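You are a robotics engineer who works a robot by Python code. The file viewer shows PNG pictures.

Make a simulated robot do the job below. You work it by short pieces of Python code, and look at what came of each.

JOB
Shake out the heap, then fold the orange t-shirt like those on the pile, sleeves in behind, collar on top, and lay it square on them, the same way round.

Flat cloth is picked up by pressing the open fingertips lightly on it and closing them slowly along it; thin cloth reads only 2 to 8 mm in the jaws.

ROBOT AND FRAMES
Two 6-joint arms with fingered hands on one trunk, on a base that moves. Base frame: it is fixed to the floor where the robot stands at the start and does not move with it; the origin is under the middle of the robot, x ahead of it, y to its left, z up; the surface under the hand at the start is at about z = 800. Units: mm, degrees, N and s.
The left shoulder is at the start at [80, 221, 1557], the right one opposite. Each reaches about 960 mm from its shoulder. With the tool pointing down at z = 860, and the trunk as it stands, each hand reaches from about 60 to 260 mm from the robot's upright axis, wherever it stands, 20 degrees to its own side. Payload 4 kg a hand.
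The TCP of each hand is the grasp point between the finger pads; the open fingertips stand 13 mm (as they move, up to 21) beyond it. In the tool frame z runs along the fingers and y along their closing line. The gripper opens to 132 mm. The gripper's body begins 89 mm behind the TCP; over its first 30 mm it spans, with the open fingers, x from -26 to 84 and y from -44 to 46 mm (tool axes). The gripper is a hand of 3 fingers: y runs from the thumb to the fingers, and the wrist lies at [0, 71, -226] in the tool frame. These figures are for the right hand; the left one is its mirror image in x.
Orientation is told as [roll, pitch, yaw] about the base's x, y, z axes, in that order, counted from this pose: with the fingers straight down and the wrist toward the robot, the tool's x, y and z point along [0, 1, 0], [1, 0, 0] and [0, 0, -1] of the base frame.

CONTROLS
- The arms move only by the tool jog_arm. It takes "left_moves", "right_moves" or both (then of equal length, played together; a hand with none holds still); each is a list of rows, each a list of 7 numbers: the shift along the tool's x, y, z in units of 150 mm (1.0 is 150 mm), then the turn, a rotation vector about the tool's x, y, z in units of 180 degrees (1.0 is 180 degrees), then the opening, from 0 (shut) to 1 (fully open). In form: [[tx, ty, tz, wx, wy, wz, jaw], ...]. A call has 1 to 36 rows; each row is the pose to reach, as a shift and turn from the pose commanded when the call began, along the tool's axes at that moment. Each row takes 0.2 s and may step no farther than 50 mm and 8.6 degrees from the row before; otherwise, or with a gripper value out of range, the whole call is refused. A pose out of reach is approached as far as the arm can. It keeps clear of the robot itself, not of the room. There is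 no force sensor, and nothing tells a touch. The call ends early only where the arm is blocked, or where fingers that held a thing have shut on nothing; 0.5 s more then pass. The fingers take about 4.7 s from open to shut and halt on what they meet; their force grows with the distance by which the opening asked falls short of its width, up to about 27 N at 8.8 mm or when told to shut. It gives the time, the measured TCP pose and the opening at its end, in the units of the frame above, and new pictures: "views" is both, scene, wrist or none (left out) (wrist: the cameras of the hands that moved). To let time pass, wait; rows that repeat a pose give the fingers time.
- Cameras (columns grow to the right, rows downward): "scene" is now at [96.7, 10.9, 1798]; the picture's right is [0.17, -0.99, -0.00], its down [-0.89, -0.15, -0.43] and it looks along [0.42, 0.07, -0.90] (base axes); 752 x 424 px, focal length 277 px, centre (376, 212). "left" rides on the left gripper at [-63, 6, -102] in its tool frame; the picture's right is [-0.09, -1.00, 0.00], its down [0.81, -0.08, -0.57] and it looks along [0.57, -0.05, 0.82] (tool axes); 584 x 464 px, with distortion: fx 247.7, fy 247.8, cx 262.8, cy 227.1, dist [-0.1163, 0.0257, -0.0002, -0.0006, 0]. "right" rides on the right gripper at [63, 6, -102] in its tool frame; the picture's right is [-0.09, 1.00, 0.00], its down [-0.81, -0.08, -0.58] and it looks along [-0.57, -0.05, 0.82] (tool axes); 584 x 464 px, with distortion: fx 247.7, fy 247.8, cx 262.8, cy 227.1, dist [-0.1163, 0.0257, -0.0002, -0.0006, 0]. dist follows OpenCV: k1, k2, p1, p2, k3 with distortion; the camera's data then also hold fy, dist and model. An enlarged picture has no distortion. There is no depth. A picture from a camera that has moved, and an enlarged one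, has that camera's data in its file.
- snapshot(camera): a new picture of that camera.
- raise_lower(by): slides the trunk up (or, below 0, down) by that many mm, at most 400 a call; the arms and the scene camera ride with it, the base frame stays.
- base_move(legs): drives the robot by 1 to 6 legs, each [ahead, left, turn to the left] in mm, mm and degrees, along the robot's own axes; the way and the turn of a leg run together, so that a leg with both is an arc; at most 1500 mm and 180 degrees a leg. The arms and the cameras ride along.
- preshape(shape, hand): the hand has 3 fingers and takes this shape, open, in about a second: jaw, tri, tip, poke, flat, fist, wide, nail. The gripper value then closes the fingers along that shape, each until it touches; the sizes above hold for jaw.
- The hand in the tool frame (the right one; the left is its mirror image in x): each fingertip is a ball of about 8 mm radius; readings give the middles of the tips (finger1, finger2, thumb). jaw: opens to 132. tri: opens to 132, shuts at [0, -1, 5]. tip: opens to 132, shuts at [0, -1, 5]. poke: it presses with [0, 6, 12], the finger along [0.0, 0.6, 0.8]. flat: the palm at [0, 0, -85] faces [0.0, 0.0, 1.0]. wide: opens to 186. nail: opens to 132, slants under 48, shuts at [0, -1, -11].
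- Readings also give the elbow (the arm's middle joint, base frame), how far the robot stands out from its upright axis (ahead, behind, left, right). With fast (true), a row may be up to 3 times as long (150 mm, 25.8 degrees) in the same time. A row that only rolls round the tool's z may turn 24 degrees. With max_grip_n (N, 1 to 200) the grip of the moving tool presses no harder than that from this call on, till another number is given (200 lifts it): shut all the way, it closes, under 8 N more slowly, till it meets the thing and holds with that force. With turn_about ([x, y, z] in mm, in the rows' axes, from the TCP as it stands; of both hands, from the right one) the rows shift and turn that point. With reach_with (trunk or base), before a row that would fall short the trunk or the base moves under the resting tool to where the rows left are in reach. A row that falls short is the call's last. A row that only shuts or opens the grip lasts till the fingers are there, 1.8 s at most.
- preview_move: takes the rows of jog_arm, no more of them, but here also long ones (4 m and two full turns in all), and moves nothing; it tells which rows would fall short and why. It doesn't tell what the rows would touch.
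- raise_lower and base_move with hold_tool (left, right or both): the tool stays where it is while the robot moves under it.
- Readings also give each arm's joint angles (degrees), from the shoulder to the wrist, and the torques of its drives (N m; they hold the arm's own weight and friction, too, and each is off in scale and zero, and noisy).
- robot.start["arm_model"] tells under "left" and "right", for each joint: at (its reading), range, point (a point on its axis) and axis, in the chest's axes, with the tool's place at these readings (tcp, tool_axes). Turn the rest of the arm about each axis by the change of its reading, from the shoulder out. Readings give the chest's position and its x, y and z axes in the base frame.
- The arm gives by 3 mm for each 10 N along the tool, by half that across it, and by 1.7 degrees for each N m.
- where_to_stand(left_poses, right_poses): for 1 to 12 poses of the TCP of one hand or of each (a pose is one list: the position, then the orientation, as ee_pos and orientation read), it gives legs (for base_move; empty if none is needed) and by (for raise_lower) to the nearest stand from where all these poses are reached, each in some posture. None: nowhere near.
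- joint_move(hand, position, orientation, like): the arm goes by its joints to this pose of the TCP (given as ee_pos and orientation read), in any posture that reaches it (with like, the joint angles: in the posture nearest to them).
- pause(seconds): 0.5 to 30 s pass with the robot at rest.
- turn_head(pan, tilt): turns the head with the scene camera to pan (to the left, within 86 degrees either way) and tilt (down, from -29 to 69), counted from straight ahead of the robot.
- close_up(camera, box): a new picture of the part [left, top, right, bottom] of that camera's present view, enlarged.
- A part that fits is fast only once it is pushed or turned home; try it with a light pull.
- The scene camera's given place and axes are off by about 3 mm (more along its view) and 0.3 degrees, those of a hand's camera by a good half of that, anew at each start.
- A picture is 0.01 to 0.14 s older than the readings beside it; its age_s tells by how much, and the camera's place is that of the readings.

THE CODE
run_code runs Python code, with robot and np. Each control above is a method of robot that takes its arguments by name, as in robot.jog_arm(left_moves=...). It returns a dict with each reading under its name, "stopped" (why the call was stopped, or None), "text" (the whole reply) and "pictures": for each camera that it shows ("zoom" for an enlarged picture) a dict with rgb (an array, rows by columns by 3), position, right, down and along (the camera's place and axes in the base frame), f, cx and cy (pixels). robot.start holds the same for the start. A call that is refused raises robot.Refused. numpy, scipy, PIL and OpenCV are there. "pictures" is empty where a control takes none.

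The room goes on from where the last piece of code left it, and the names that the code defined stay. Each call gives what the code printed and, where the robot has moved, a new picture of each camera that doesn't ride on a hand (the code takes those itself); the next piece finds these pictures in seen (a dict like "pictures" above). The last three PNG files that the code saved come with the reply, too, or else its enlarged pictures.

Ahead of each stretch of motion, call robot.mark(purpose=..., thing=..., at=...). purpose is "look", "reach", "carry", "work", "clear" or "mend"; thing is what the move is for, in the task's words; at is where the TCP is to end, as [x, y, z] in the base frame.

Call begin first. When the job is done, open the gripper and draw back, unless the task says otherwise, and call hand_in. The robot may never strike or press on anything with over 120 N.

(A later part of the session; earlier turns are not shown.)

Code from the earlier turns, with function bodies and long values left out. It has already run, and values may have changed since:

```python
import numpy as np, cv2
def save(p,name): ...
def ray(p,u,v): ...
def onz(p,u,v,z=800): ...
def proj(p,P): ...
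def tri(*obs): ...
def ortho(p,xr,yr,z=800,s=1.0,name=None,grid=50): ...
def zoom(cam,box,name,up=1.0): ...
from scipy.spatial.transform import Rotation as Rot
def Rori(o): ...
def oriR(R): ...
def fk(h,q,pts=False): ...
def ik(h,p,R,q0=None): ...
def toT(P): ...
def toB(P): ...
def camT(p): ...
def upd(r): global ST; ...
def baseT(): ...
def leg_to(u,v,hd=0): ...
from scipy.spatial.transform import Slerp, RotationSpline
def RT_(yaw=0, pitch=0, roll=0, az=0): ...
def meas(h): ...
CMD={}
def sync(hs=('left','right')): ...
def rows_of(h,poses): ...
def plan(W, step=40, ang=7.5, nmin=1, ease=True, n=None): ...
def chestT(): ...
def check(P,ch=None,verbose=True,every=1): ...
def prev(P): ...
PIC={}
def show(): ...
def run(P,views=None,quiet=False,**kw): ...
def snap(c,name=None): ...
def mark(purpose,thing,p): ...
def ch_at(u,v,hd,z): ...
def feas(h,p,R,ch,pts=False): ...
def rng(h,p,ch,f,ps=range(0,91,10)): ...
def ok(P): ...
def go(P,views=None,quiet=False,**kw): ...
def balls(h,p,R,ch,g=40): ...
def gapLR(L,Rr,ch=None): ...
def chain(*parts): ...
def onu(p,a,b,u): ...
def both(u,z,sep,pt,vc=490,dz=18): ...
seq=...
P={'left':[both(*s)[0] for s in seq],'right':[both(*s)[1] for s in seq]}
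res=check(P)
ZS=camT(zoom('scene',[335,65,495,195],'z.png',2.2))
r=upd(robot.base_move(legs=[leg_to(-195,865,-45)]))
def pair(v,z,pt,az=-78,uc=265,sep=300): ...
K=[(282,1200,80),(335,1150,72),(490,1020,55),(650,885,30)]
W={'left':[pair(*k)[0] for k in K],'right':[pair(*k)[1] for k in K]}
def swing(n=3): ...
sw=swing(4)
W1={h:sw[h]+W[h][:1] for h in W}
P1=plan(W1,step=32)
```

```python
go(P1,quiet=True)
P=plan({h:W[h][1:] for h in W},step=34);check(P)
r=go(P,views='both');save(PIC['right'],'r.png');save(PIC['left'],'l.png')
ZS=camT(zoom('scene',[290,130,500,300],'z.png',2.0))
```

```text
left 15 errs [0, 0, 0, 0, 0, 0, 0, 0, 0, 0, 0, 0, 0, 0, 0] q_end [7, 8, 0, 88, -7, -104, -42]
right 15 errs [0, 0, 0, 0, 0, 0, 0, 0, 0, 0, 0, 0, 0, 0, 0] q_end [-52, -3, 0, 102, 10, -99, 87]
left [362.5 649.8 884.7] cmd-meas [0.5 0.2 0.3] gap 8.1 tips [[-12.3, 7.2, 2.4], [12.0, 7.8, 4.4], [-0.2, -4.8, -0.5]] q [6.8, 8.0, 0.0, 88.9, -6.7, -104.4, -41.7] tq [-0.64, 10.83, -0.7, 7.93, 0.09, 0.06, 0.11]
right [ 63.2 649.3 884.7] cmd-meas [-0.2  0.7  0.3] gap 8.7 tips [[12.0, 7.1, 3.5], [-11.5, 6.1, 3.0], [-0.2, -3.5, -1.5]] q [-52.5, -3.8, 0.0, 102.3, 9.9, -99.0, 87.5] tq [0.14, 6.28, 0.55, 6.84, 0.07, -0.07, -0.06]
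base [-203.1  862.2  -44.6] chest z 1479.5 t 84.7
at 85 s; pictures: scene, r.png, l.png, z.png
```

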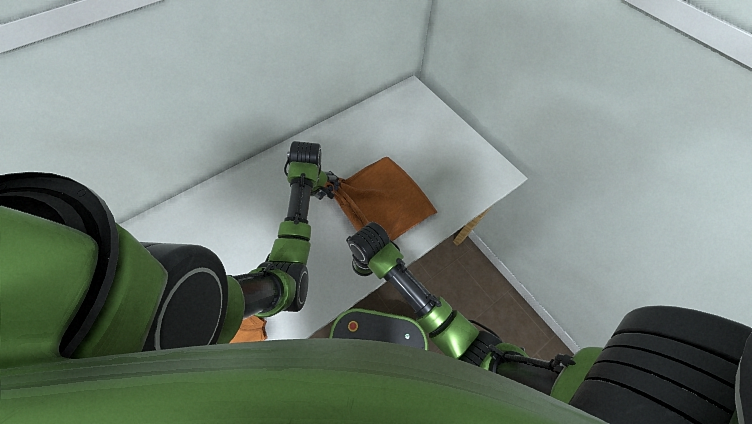

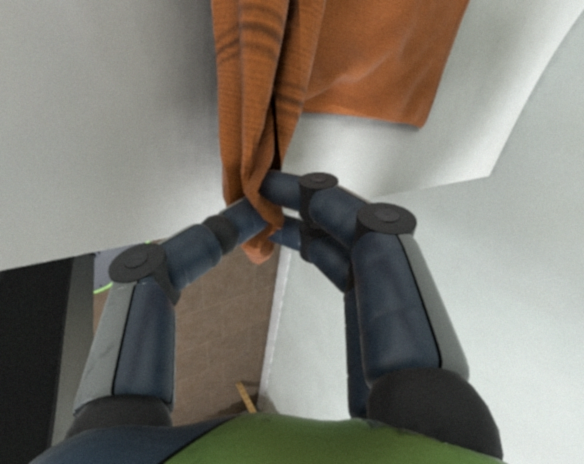

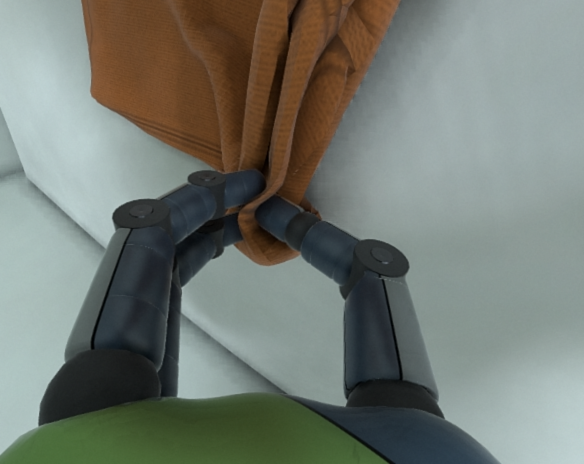

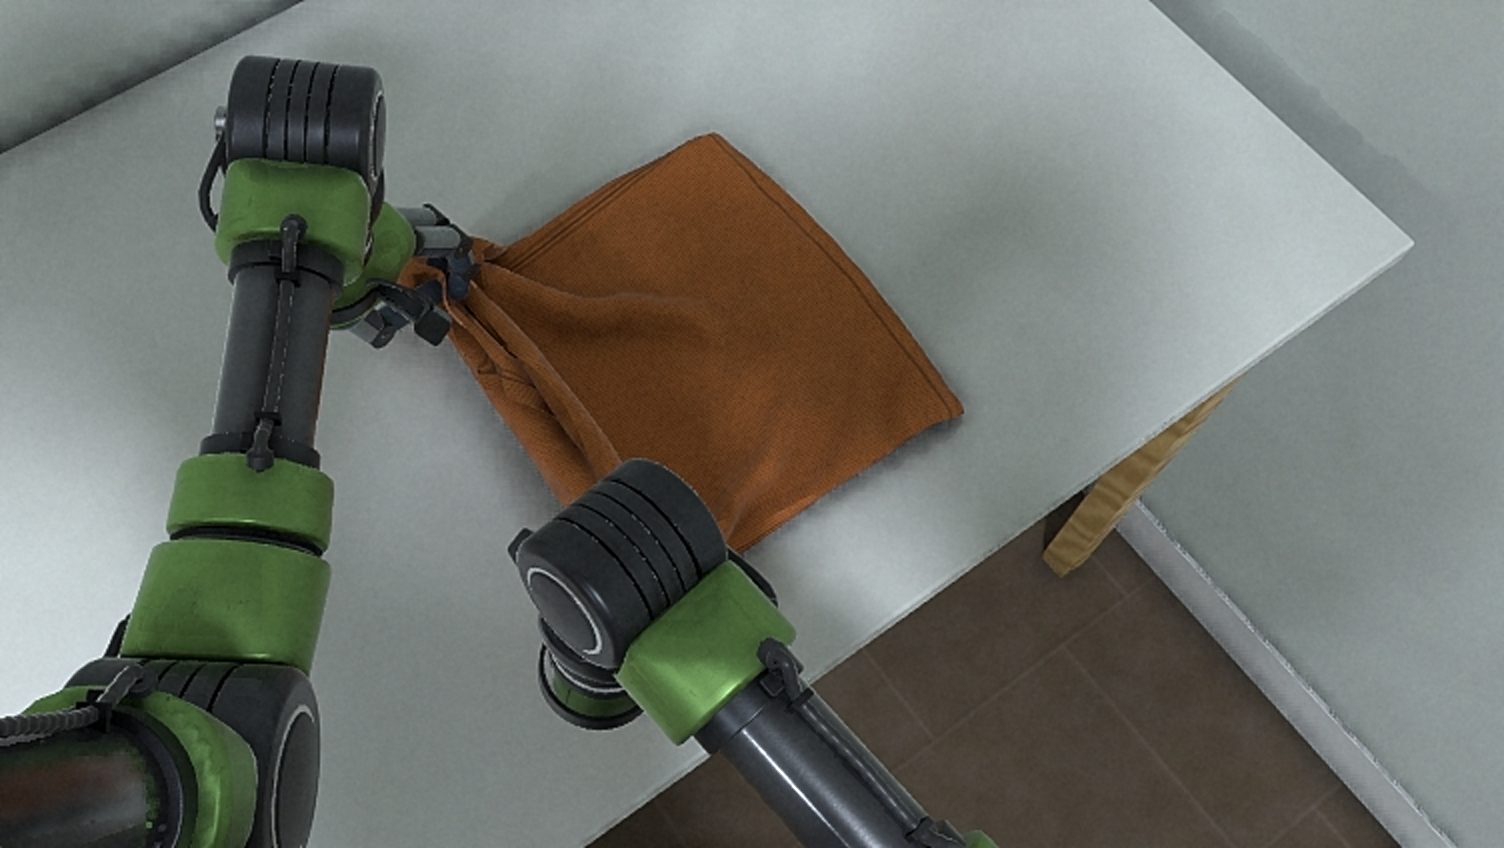

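```python
ortho(ZS,(0,520),(230,760),z=803,s=2,name='o.png',grid=50)
ZS2=camT(zoom('scene',[325,165,385,240],'z.png',2.2))
ZL2=camT(zoom('left',[170,0,430,280],'zl.png',1.8))
```

```text
at 85 s; pictures: o.png, z.png, zl.png
```

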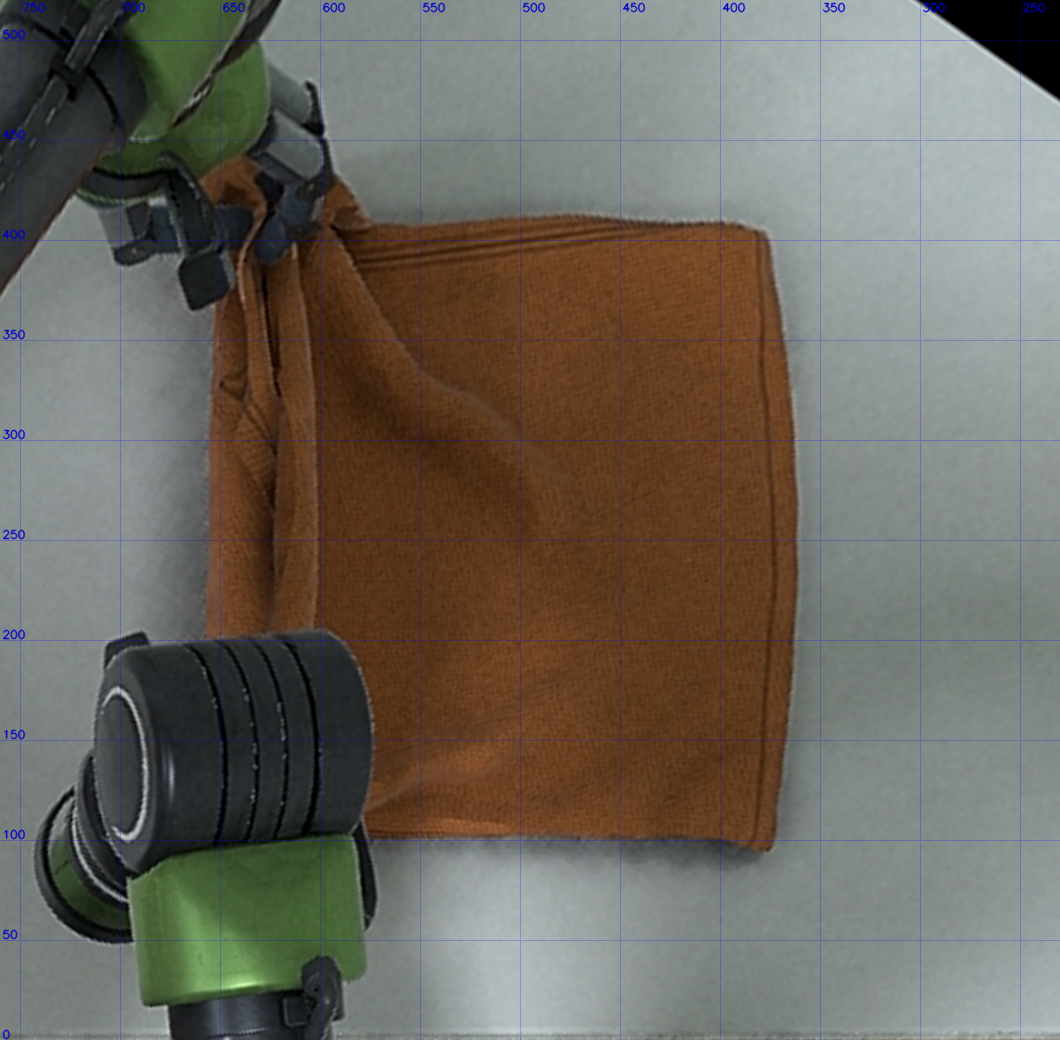

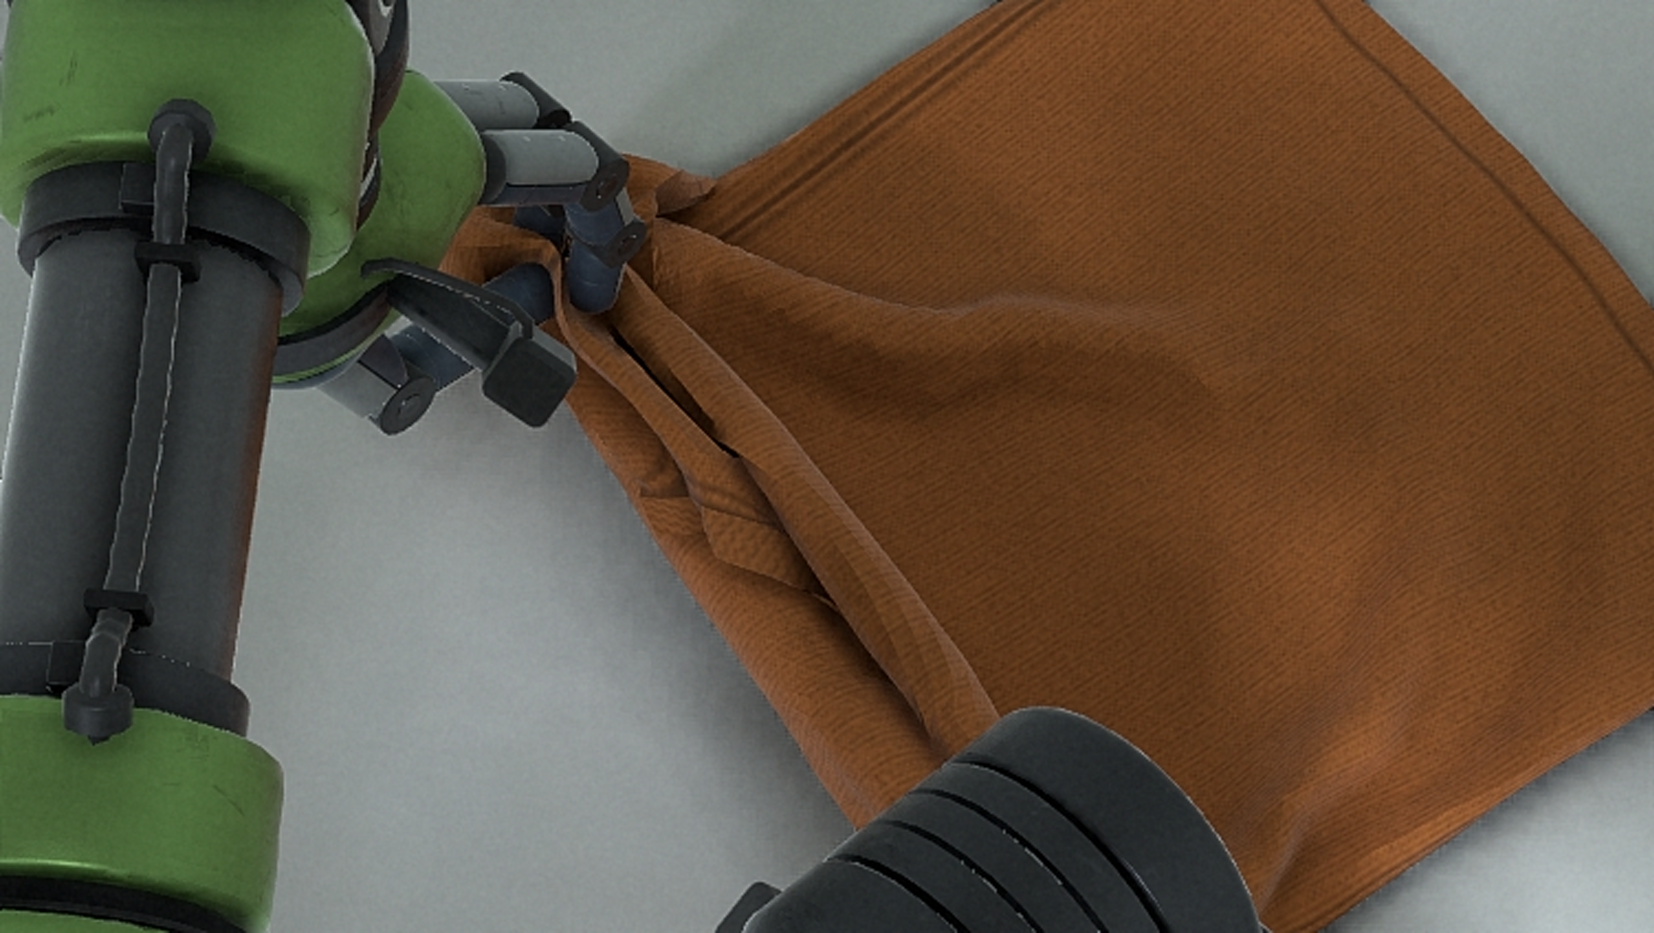

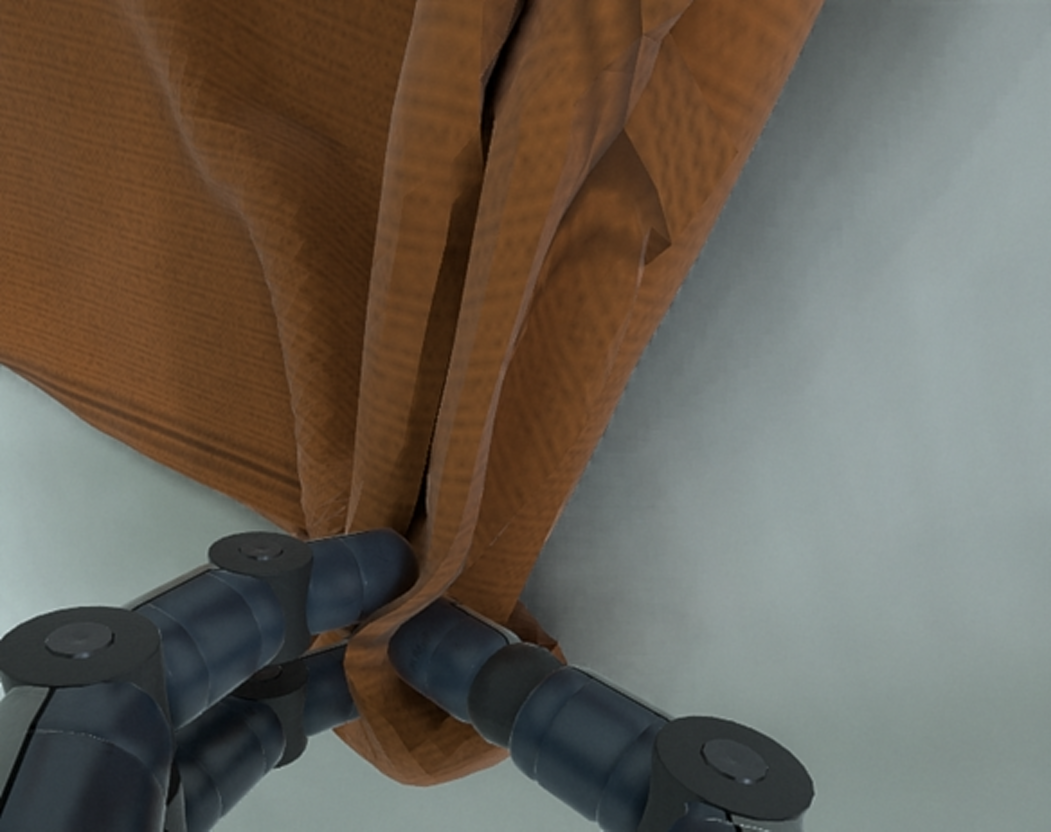

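```python
W={'left':[([363,655,850],RT_(-84,22,az=-78),0)],'right':[([112,655,845],RT_(-84,22,az=-78),0)]}
P=plan(W,step=20);check(P)
mark('work','orange t-shirt (untuck the near shoulder)',[112,655,845])
r=go(P,views='both');save(PIC['right'],'r.png')
ZS2=camT(zoom('scene',[315,165,405,260],'z.png',2.2))
ZR2=camT(zoom('right',[110,0,430,290],'zr.png',1.8))
```

```text
left 4 errs [0, 0, 0, 0] q_end [4, 12, 0, 79, -14, -102, -44]
right 4 errs [0, 0, 0, 0] q_end [-47, 4, 0, 88, 18, -91, 86]
left [363.4 654.8 850.3] cmd-meas [-0.4  0.2 -0.3] gap 8.1 tips [[-12.3, 7.2, 2.4], [12.0, 7.8, 4.4], [-0.2, -4.8, -0.5]] q [4.0, 10.9, 0.0, 80.1, -14.2, -102.6, -44.3] tq [-0.94, 12.11, -0.9, 7.15, -0.02, -0.03, 0.07]
right [112.3 655.  845.2] cmd-meas [-0.3  0.  -0.2] gap 8.7 tips [[12.0, 7.1, 3.5], [-11.5, 6.1, 3.0], [-0.2, -3.5, -1.5]] q [-47.5, 3.3, 0.0, 88.7, 18.3, -90.9, 86.6] tq [-0.11, 8.97, -0.13, 7.05, 0.17, 0.1, -0.12]
base [-203.1  862.2  -44.6] chest z 1479.5 t 86.0
at 86 s; pictures: scene, r.png, z.png, zr.png
```

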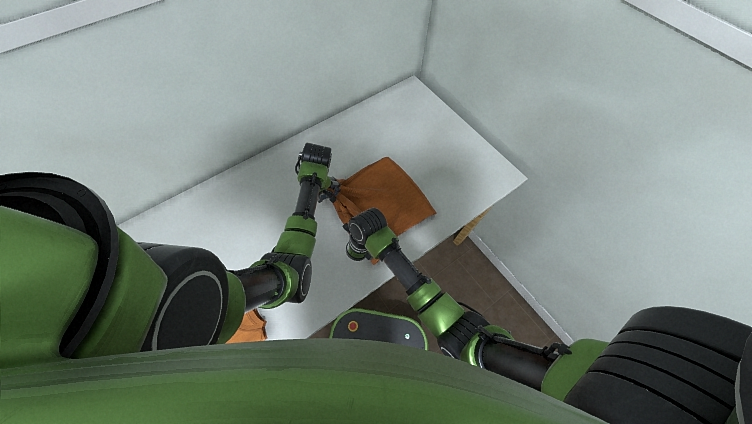

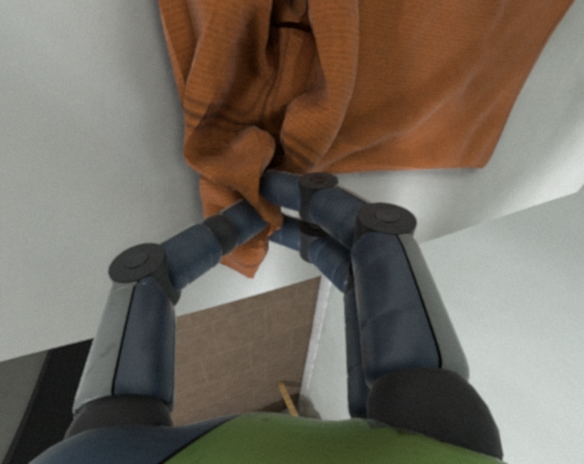

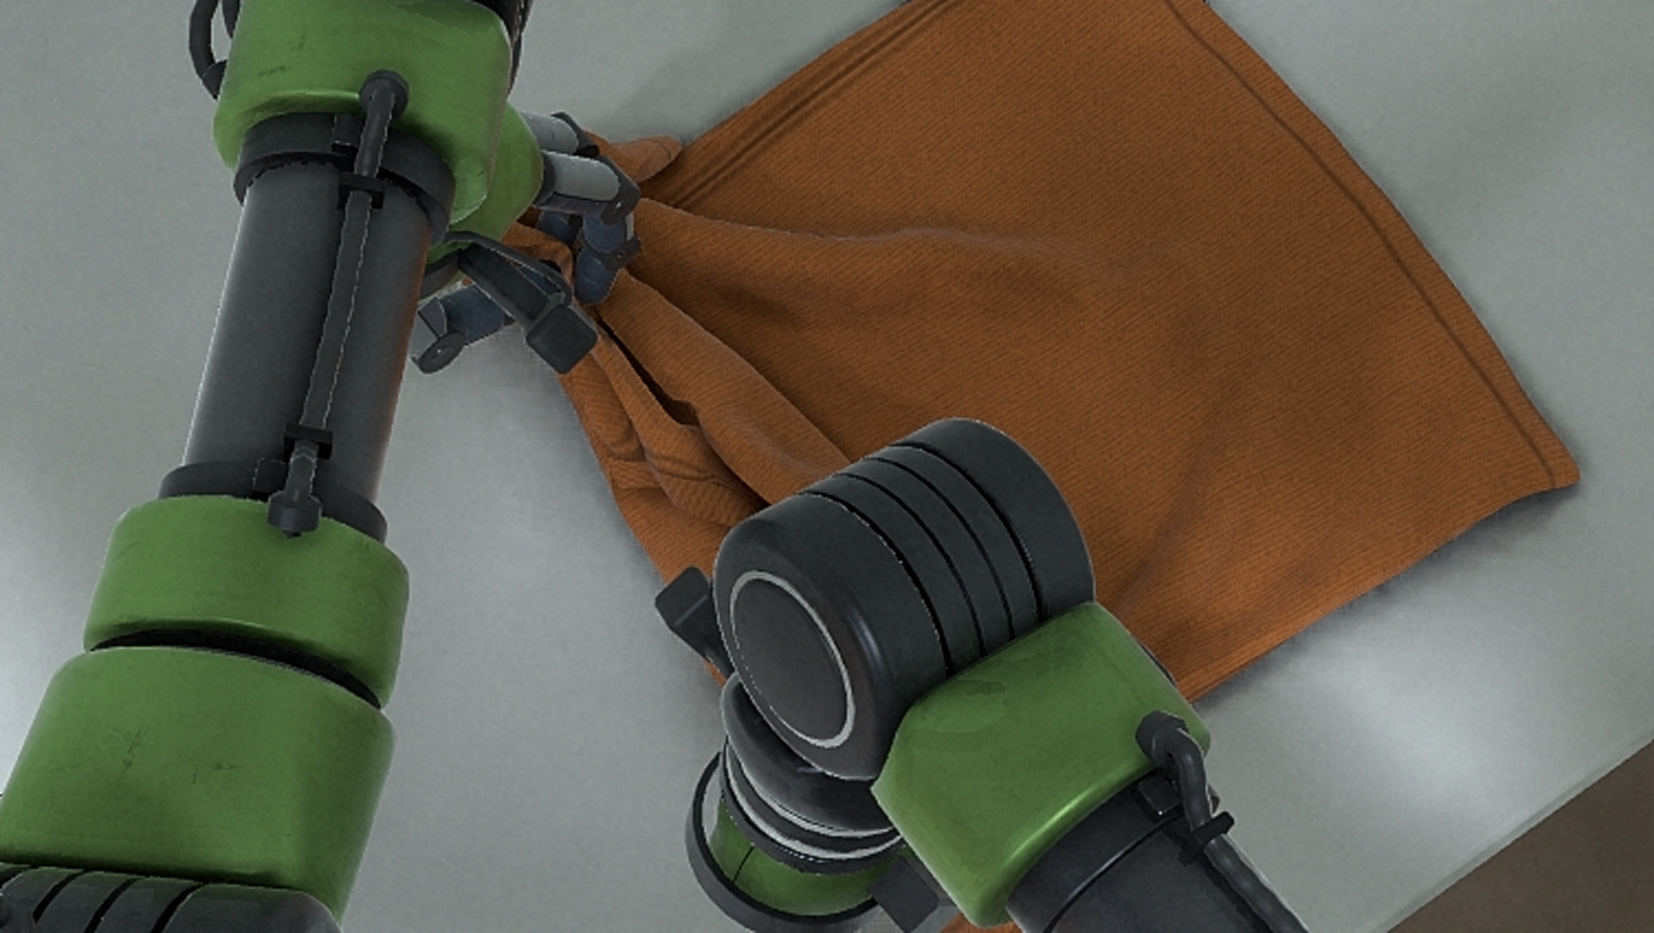

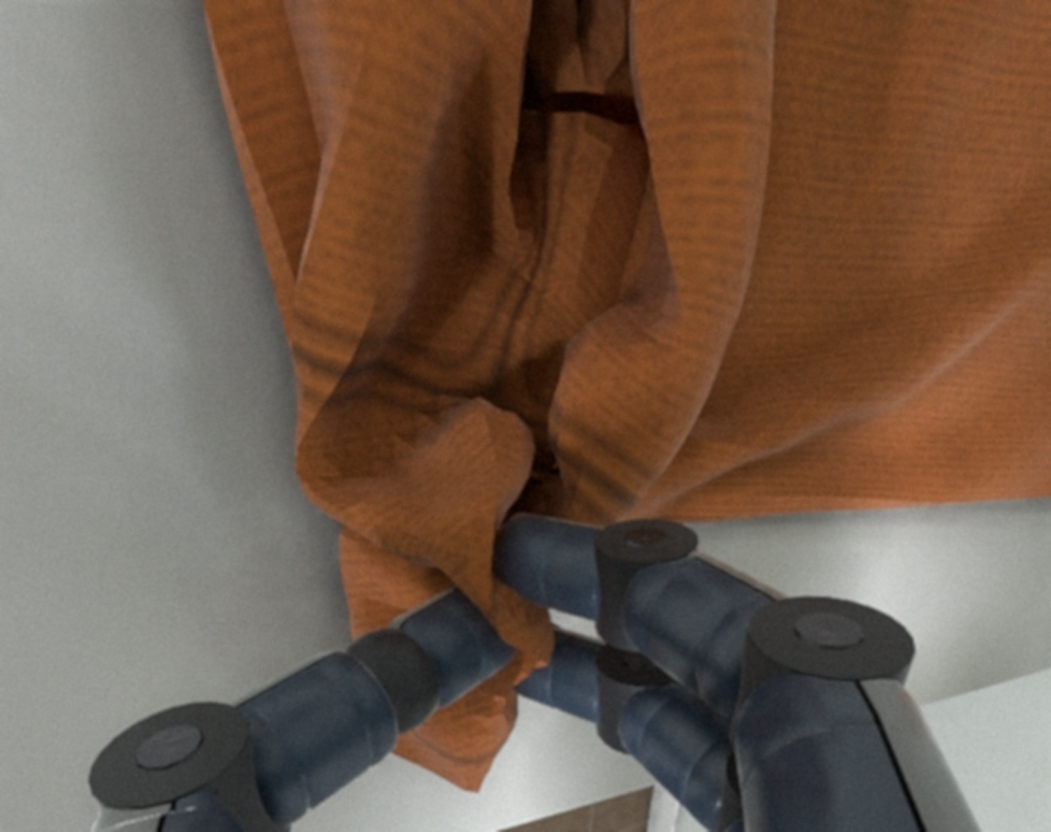

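```python
for z in (805,815): print([onz(ZR2,a/1.8,b/1.8,z).round() for a,b in ((500,390),(540,240),(560,115))])
p0,Rr,_=CMD['right']
RR=RT_(-86,6,az=-78)
print(gapLR(CMD['left'],([182,650,870],RR,24)),gapLR(CMD['left'],([182,650,820],RR,24)),gapLR(CMD['left'],([182,650,820],RT_(-86,12,az=-30),24)))
P=chain({'right':[(p0+[-4,0,-5],Rr,14),(p0+[-6,0,-8],Rr,26)]},lambda:plan({'right':[([112,655,872],RT_(-85,17,az=-70),26),([170,652,880],RT_(-86,12,az=-40),22)]},step=26))
check(P);print(gapLR(CMD['left'],P['right'][-1]))
mark('reach','orange t-shirt (near shoulder seam)',[182,650,820])
r=go(P,views='wrist');save(PIC['right'],'r.png')
ZR3=camT(zoom('right',[110,20,430,310],'zr.png',1.8))
```

```text
[array([148., 639., 805.]), array([175., 631., 805.]), array([195., 627., 805.])]
[array([149., 643., 815.]), array([175., 635., 815.]), array([193., 632., 815.])]
(10, 'cam', 'cam', 0, 0) (7, 'cam', 'cam', 0, 0) (20, 'cam', 'cam', 0, 0)
right 6 errs [0, 0, 0, 0, 0, 0] q_end [-39, 10, 0, 86, 33, -93, 80]
(40, 'cam', 'cam', 0, 0)
left [363.3 654.5 850.4] cmd-meas [-0.3  0.5 -0.4] gap 8.1 tips [[-12.3, 7.2, 2.4], [12.0, 7.8, 4.4], [-0.2, -4.8, -0.5]] q [4.0, 10.9, 0.0, 80.2, -14.2, -102.6, -44.3] tq [-0.58, 11.43, -0.43, 7.68, 0.01, -0.16, 0.04]
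right [170.2 651.4 880.4] cmd-meas [-0.2  0.6 -0.4] gap 21.9 tips [[12.2, 18.8, 6.6], [-11.8, 18.6, 5.6], [0.7, -20.5, 3.7]] q [-39.5, 9.0, 0.0, 86.9, 32.5, -92.7, 80.1] tq [-0.69, 10.88, 0.33, 7.12, 0.43, 0.2, -0.12]
base [-203.1  862.2  -44.6] chest z 1479.5 t 87.8
at 88 s; pictures: scene, r.png, zr.png
```

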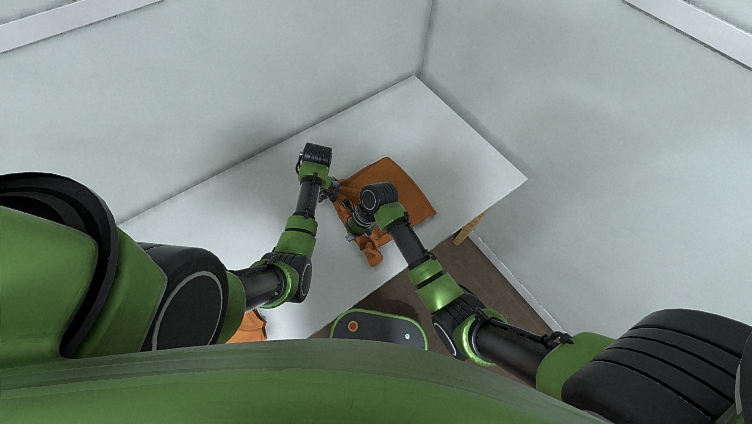

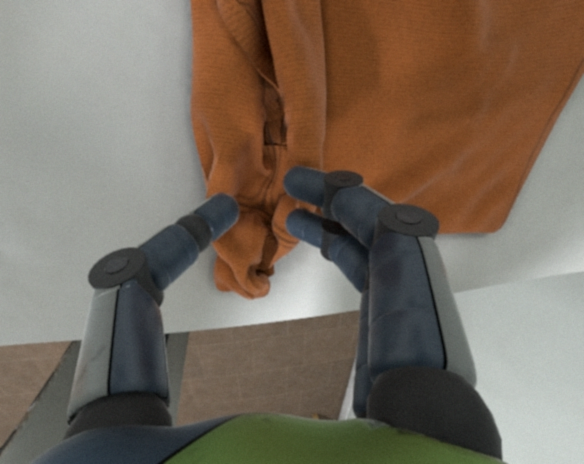

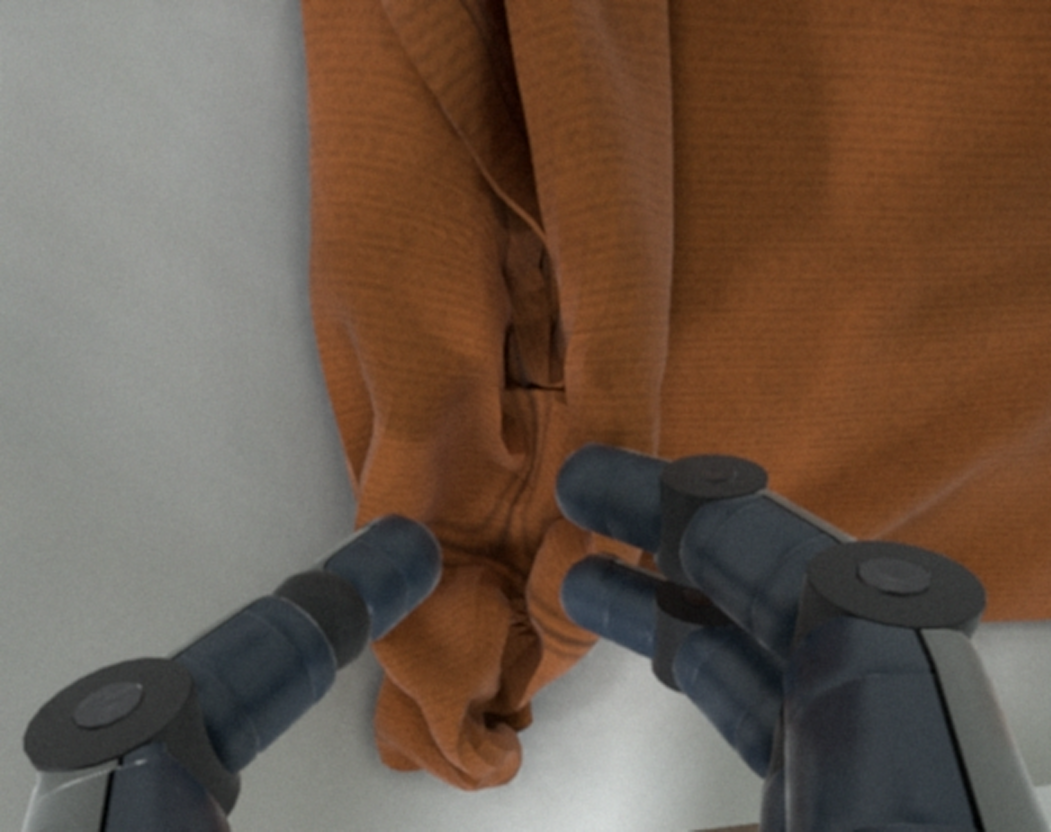

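```python
print(tri((ZR2,570/1.8,112/1.8),(ZR3,540/1.8,390/1.8)))
print(tri((ZR2,500/1.8,385/1.8),(ZR3,503/1.8,553/1.8)))
print(tri((ZR2,522/1.8,258/1.8),(ZR3,512/1.8,465/1.8)))
ZR4=camT(zoom('right',[215,110,335,250],'zr.png',2))
ZS2=camT(zoom('scene',[330,205,400,275],'z.png',2.0))
```

```text
(array([193.06491678, 632.0508456 , 818.76654553]), [array([-0.9, -1.1]), array([0.7, 0.5])])
(array([149.96590848, 644.51688064, 820.41299038]), [array([2.3, 2.3]), array([-1.4, -1.5])])
(array([172.43441847, 639.14239425, 814.61992959]), [array([-1.6, -1.8]), array([1.1, 1. ])])
at 88 s; pictures: zr.png, z.png
```

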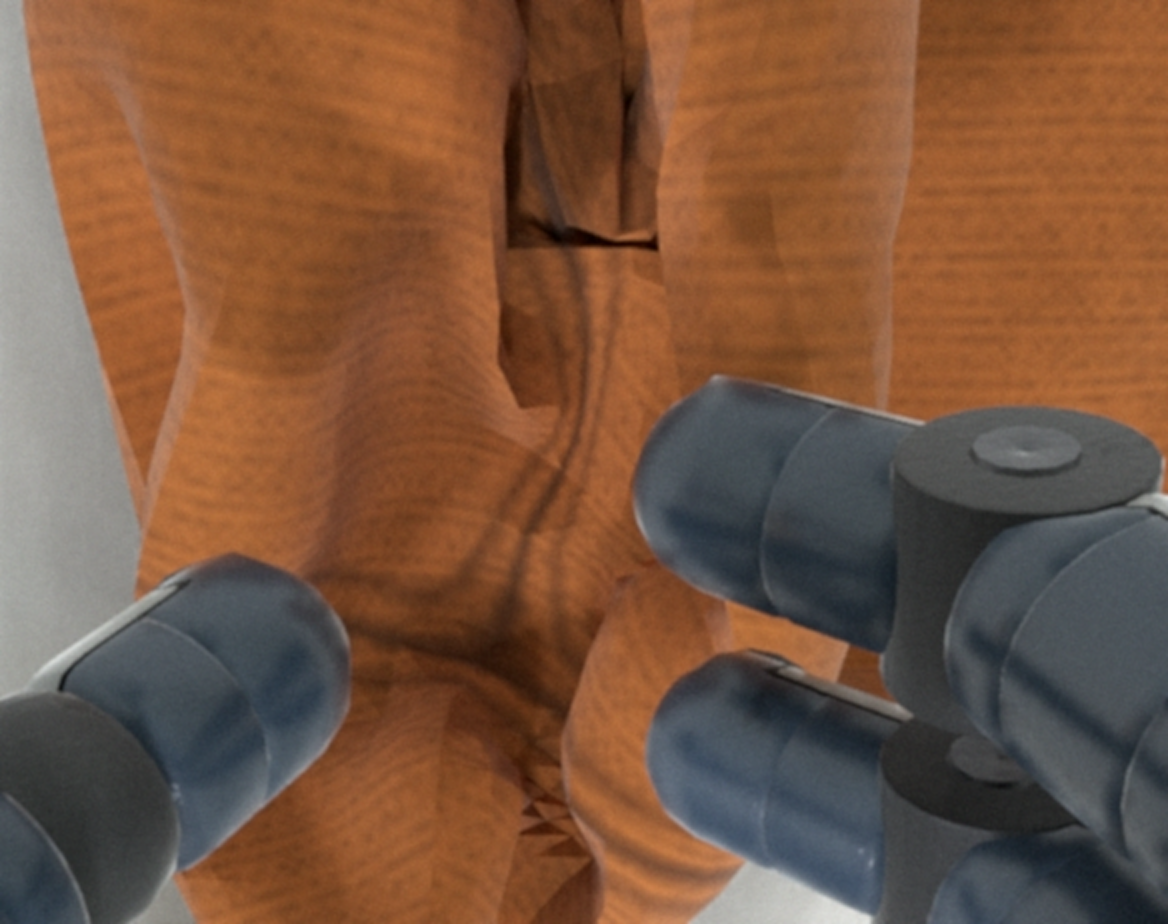

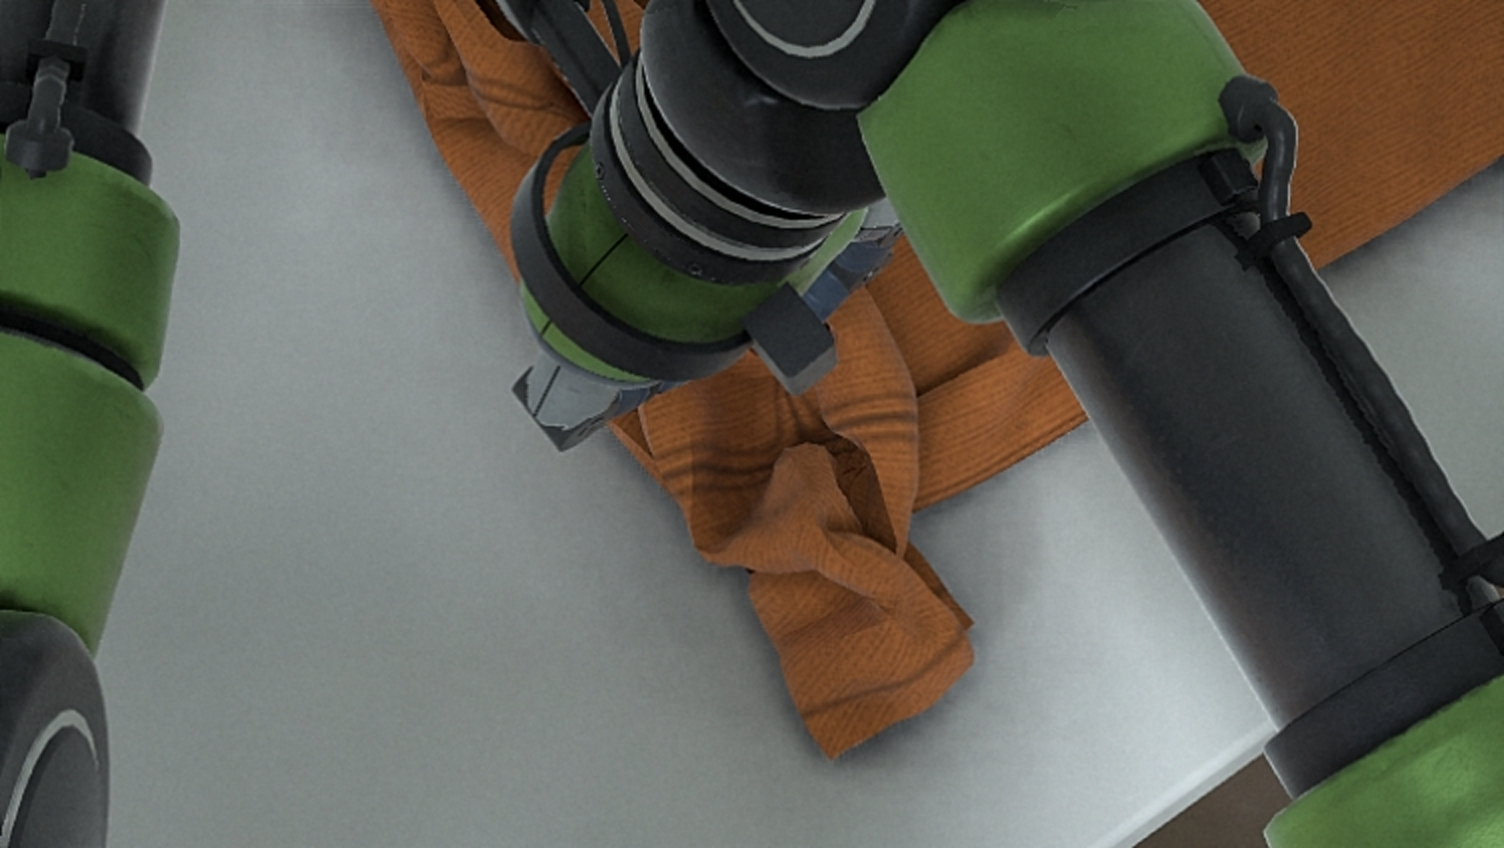

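```python
RR=RT_(-100,7,az=-10)
print(gapLR(CMD['left'],([169,645,820],RR,24)),gapLR(CMD['left'],([169,650,850],RR,13)))
P=chain(lambda:plan({'right':[([168,651,852],RR,13),([169,650,826],RR,13)]},step=18),
        {'right':[(np.array([168.5,647,822.]),RR,19),(np.array([168,644,819.]),RR,25),(np.array([168,644,817.]),RR,25)]})
check(P)
r=go(P,views='wrist')
ZR3=camT(zoom('right',[130,60,410,300],'zr.png',1.8))
```

```text
(41, 'cam', 'cam', 0, 0) (38, 'cam', 'cam', 0, 0)
right 8 errs [0, 0, 0, 0, 0, 0, 0, 0] q_end [-35, 10, 0, 73, 41, -80, 81]
left [363.3 654.6 850.2] cmd-meas [-0.3  0.4 -0.2] gap 8.1 tips [[-12.3, 7.2, 2.4], [12.0, 7.8, 4.4], [-0.2, -4.8, -0.5]] q [4.0, 11.0, 0.0, 80.1, -14.2, -102.5, -44.3] tq [-0.35, 12.1, -0.58, 7.26, -0.07, -0.15, 0.08]
right [168.5 644.2 817.8] cmd-meas [-0.5 -0.2 -0.8] gap 24.9 tips [[11.7, 19.8, 4.5], [-12.4, 17.9, 4.2], [0.0, -20.6, 4.2]] q [-35.2, 9.6, 0.0, 74.4, 40.4, -79.7, 82.1] tq [-0.07, 10.15, 0.41, 5.66, 0.11, 0.02, -0.05]
base [-203.1  862.2  -44.6] chest z 1479.6 t 90.0
at 90 s; pictures: scene, zr.png
```

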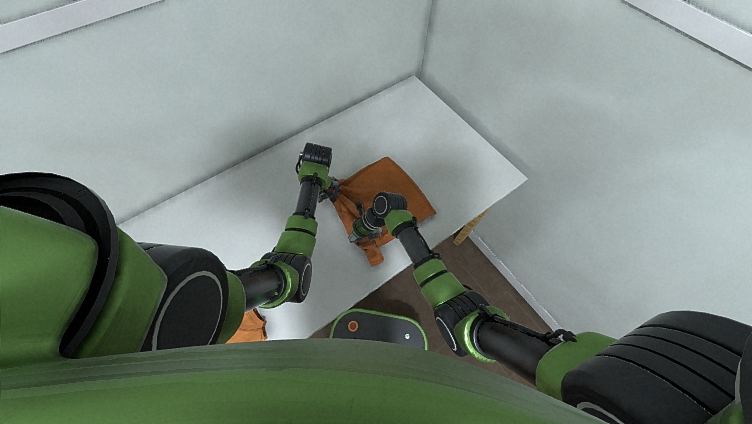

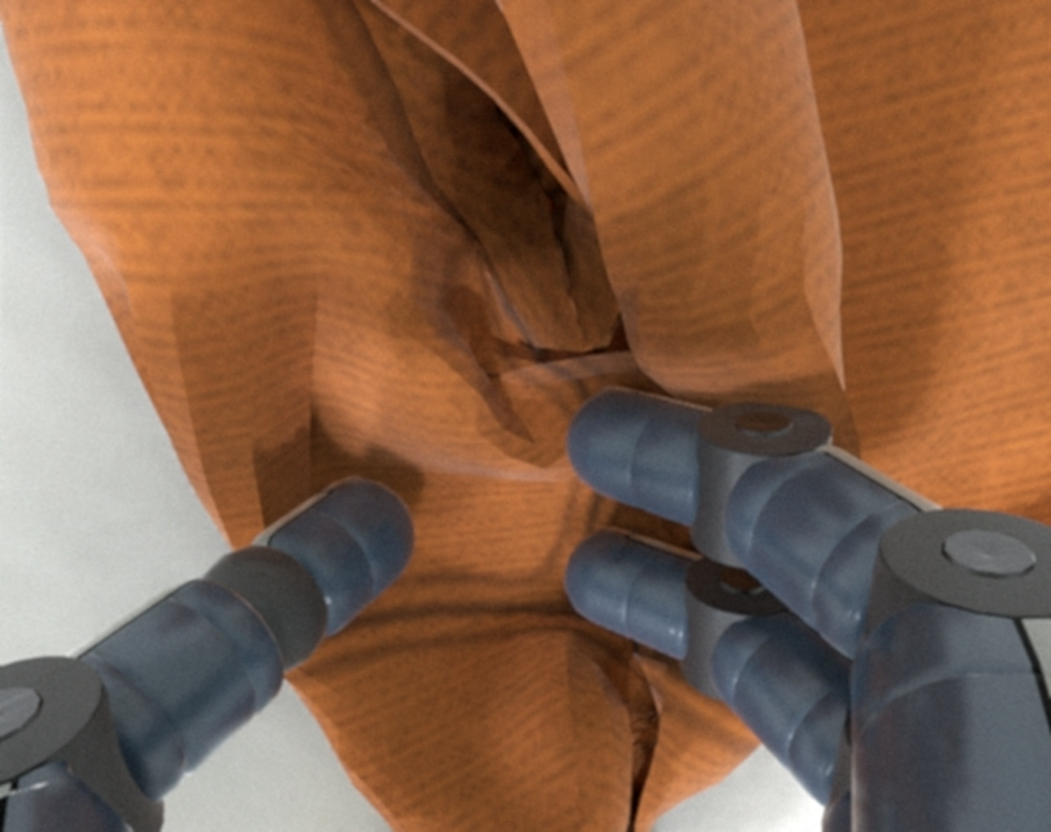

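```python
P=chain({'right':[(np.array([168,644,816.]),RR,g) for g in (21,17,13,8,4,0,0)]},
        lambda:plan({'right':[([160,652,875],RT_(-92,12,az=-50),0)]},step=20))
mark('work','orange t-shirt (untuck the near shoulder)',[160,652,875])
r=go(P,views='wrist')
ZR3=camT(zoom('right',[110,20,430,310],'zr.png',1.8))
```

```text
left [363.3 654.4 850.3] cmd-meas [-0.3  0.6 -0.3] gap 8.1 tips [[-12.3, 7.2, 2.4], [12.0, 7.8, 4.4], [-0.2, -4.8, -0.5]] q [4.0, 11.0, 0.0, 80.1, -14.2, -102.6, -44.3] tq [-0.16, 11.64, -0.48, 7.52, -0.04, -0.24, 0.04]
right [160.  652.1 874.6] cmd-meas [ 0.  -0.1  0.4] gap 0.9 tips [[12.0, 1.7, 2.9], [-11.9, 2.0, 2.0], [0.8, -0.5, -1.3]] q [-40.2, 7.3, 0.0, 88.2, 31.4, -89.5, 86.1] tq [-0.78, 10.94, 0.07, 7.13, 0.31, 0.05, -0.08]
base [-203.1  862.2  -44.6] chest z 1479.5 t 93.1
at 93 s; pictures: scene, zr.png
```

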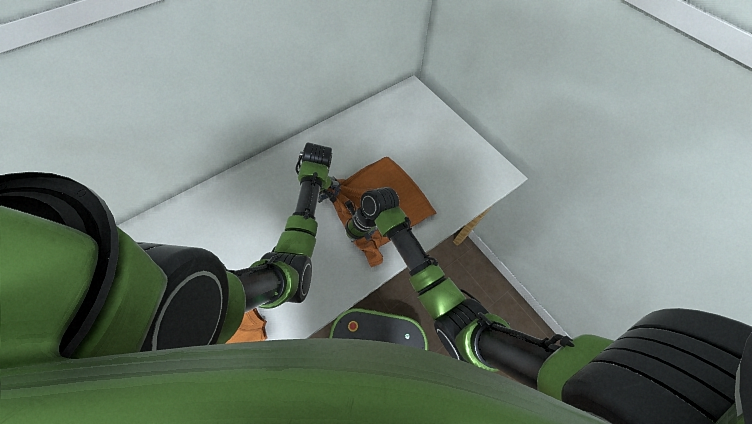

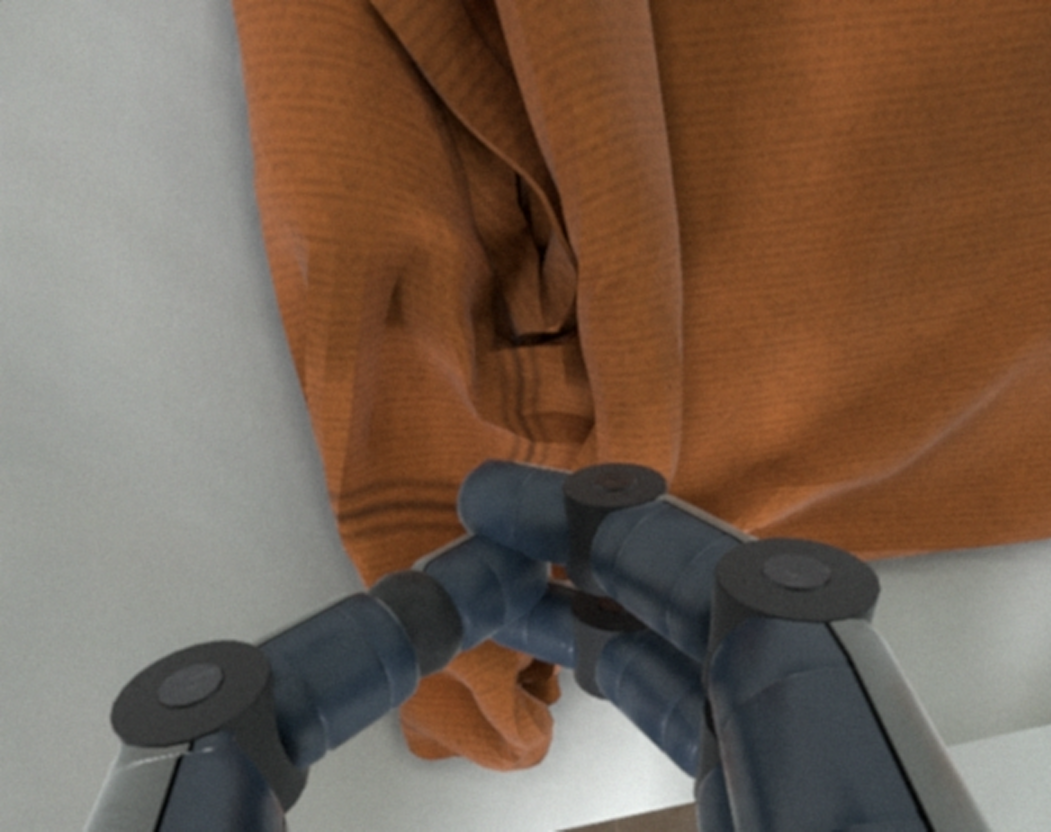

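```python
for z in (808,815): print([onz(ZR3,a/1.8,b/1.8,z).round() for a,b in ((520,345),(520,400),(530,445),(590,400),(470,400))])
c=onz(ZR3,525/1.8,420/1.8,812);print(c)
RR=RT_(-95,6,az=-10);print(gapLR(CMD['left'],([c[0],c[1],815],RR,34)))
mark('mend','orange t-shirt (near shoulder seam, second pinch)',[c[0],c[1],814])
x,y=c[0],c[1]
P=chain(lambda:plan({'right':[([x,y+4,850],RR,14),([x,y+3,831],RR,14)]},step=16),
        {'right':[(np.array([x,y+dy,z]),RR,g) for dy,z,g in ((2,828,20),(1,825,26),(0,822,32),(0,818,36),(0,813,36))]})
r=go(P,views='wrist')
ZR3=camT(zoom('right',[130,60,410,300],'zr.png',1.8))
```

```text
[array([191., 633., 808.]), array([177., 635., 808.]), array([165., 634., 808.]), array([174., 616., 808.]), array([180., 648., 808.])]
[array([192., 634., 815.]), array([179., 636., 815.]), array([167., 635., 815.]), array([176., 617., 815.]), array([181., 649., 815.])]
[172.82944727 634.78925362 812.        ]
(40, 'cam', 'cam', 0, 0)
left [363.  654.6 850.4] cmd-meas [ 0.   0.4 -0.4] gap 8.1 tips [[-12.3, 7.2, 2.4], [12.0, 7.8, 4.4], [-0.2, -4.8, -0.5]] q [4.0, 11.0, 0.0, 80.0, -14.2, -102.5, -44.3] tq [-0.91, 12.25, -0.89, 7.12, -0.03, -0.16, -0.02]
right [173.7 634.3 816.9] cmd-meas [-0.9  0.5 -3.9] gap 36.0 tips [[12.3, 24.4, 5.3], [-12.4, 23.9, 2.6], [-0.5, -27.1, 4.0]] q [-34.2, 12.5, 0.0, 70.7, 39.7, -83.5, 77.5] tq [-0.17, 9.06, 0.14, 4.25, -0.32, 0.38, -0.18]
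base [-203.1  862.2  -44.6] chest z 1479.6 t 95.5
at 96 s; pictures: scene, zr.png
```

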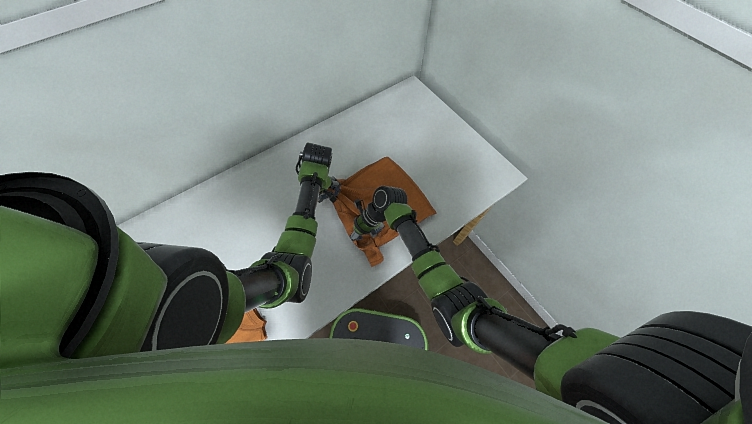

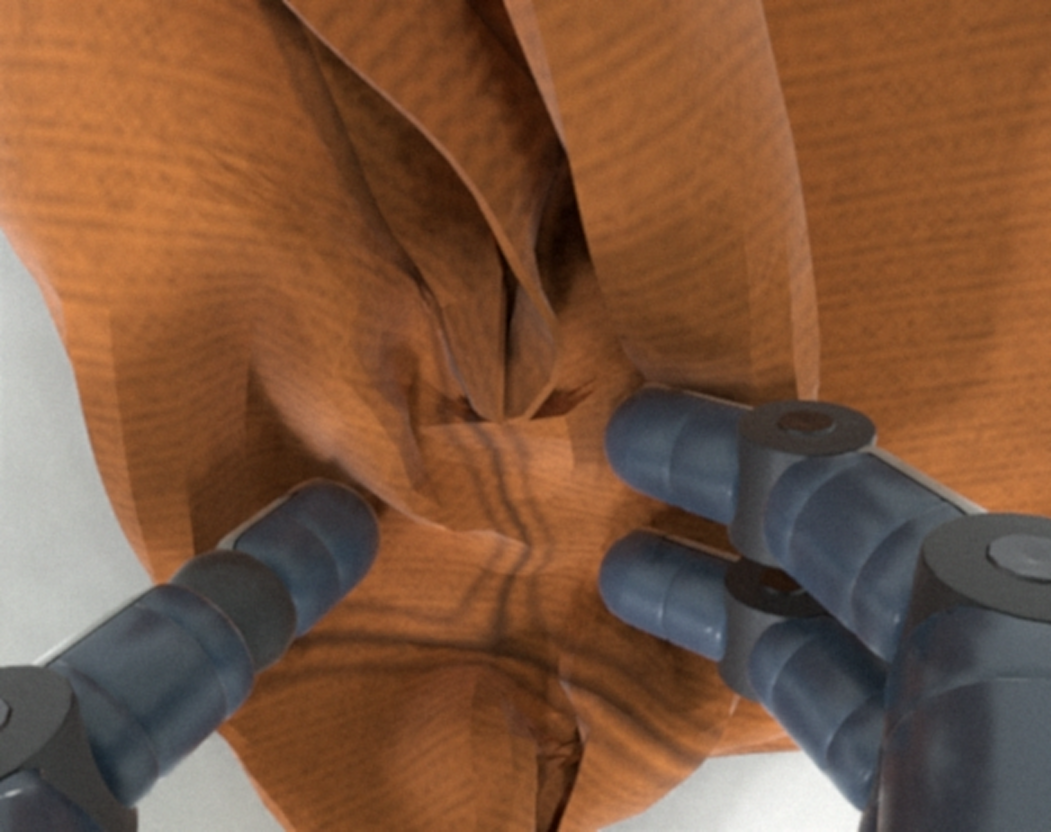

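```python
P={'right':[(np.array([x,y,813.]),RR,g) for g in (32,28,24,20,16,12,8,4,0,0)]}
r=go(P,views='wrist')
ZR3=camT(zoom('right',[130,60,410,300],'zr.png',1.8))
```

```text
left [363.1 654.4 850.4] cmd-meas [-0.1  0.6 -0.4] gap 8.1 tips [[-12.3, 7.2, 2.4], [12.0, 7.8, 4.4], [-0.2, -4.8, -0.5]] q [4.0, 10.9, 0.0, 80.1, -14.2, -102.6, -44.3] tq [-1.42, 11.41, -0.74, 7.34, 0.04, -0.22, 0.07]
right [173.8 633.6 815.3] cmd-meas [-0.9  1.2 -2.3] gap 10.5 tips [[12.0, 7.5, 3.2], [-11.4, 7.6, 0.9], [0.1, -4.4, -0.7]] q [-34.1, 12.5, 0.0, 70.4, 39.9, -83.4, 77.1] tq [-1.28, 9.68, 0.32, 4.59, 0.58, -0.14, -0.02]
base [-203.1  862.2  -44.6] chest z 1479.6 t 98.3
at 98 s; pictures: scene, zr.png
```

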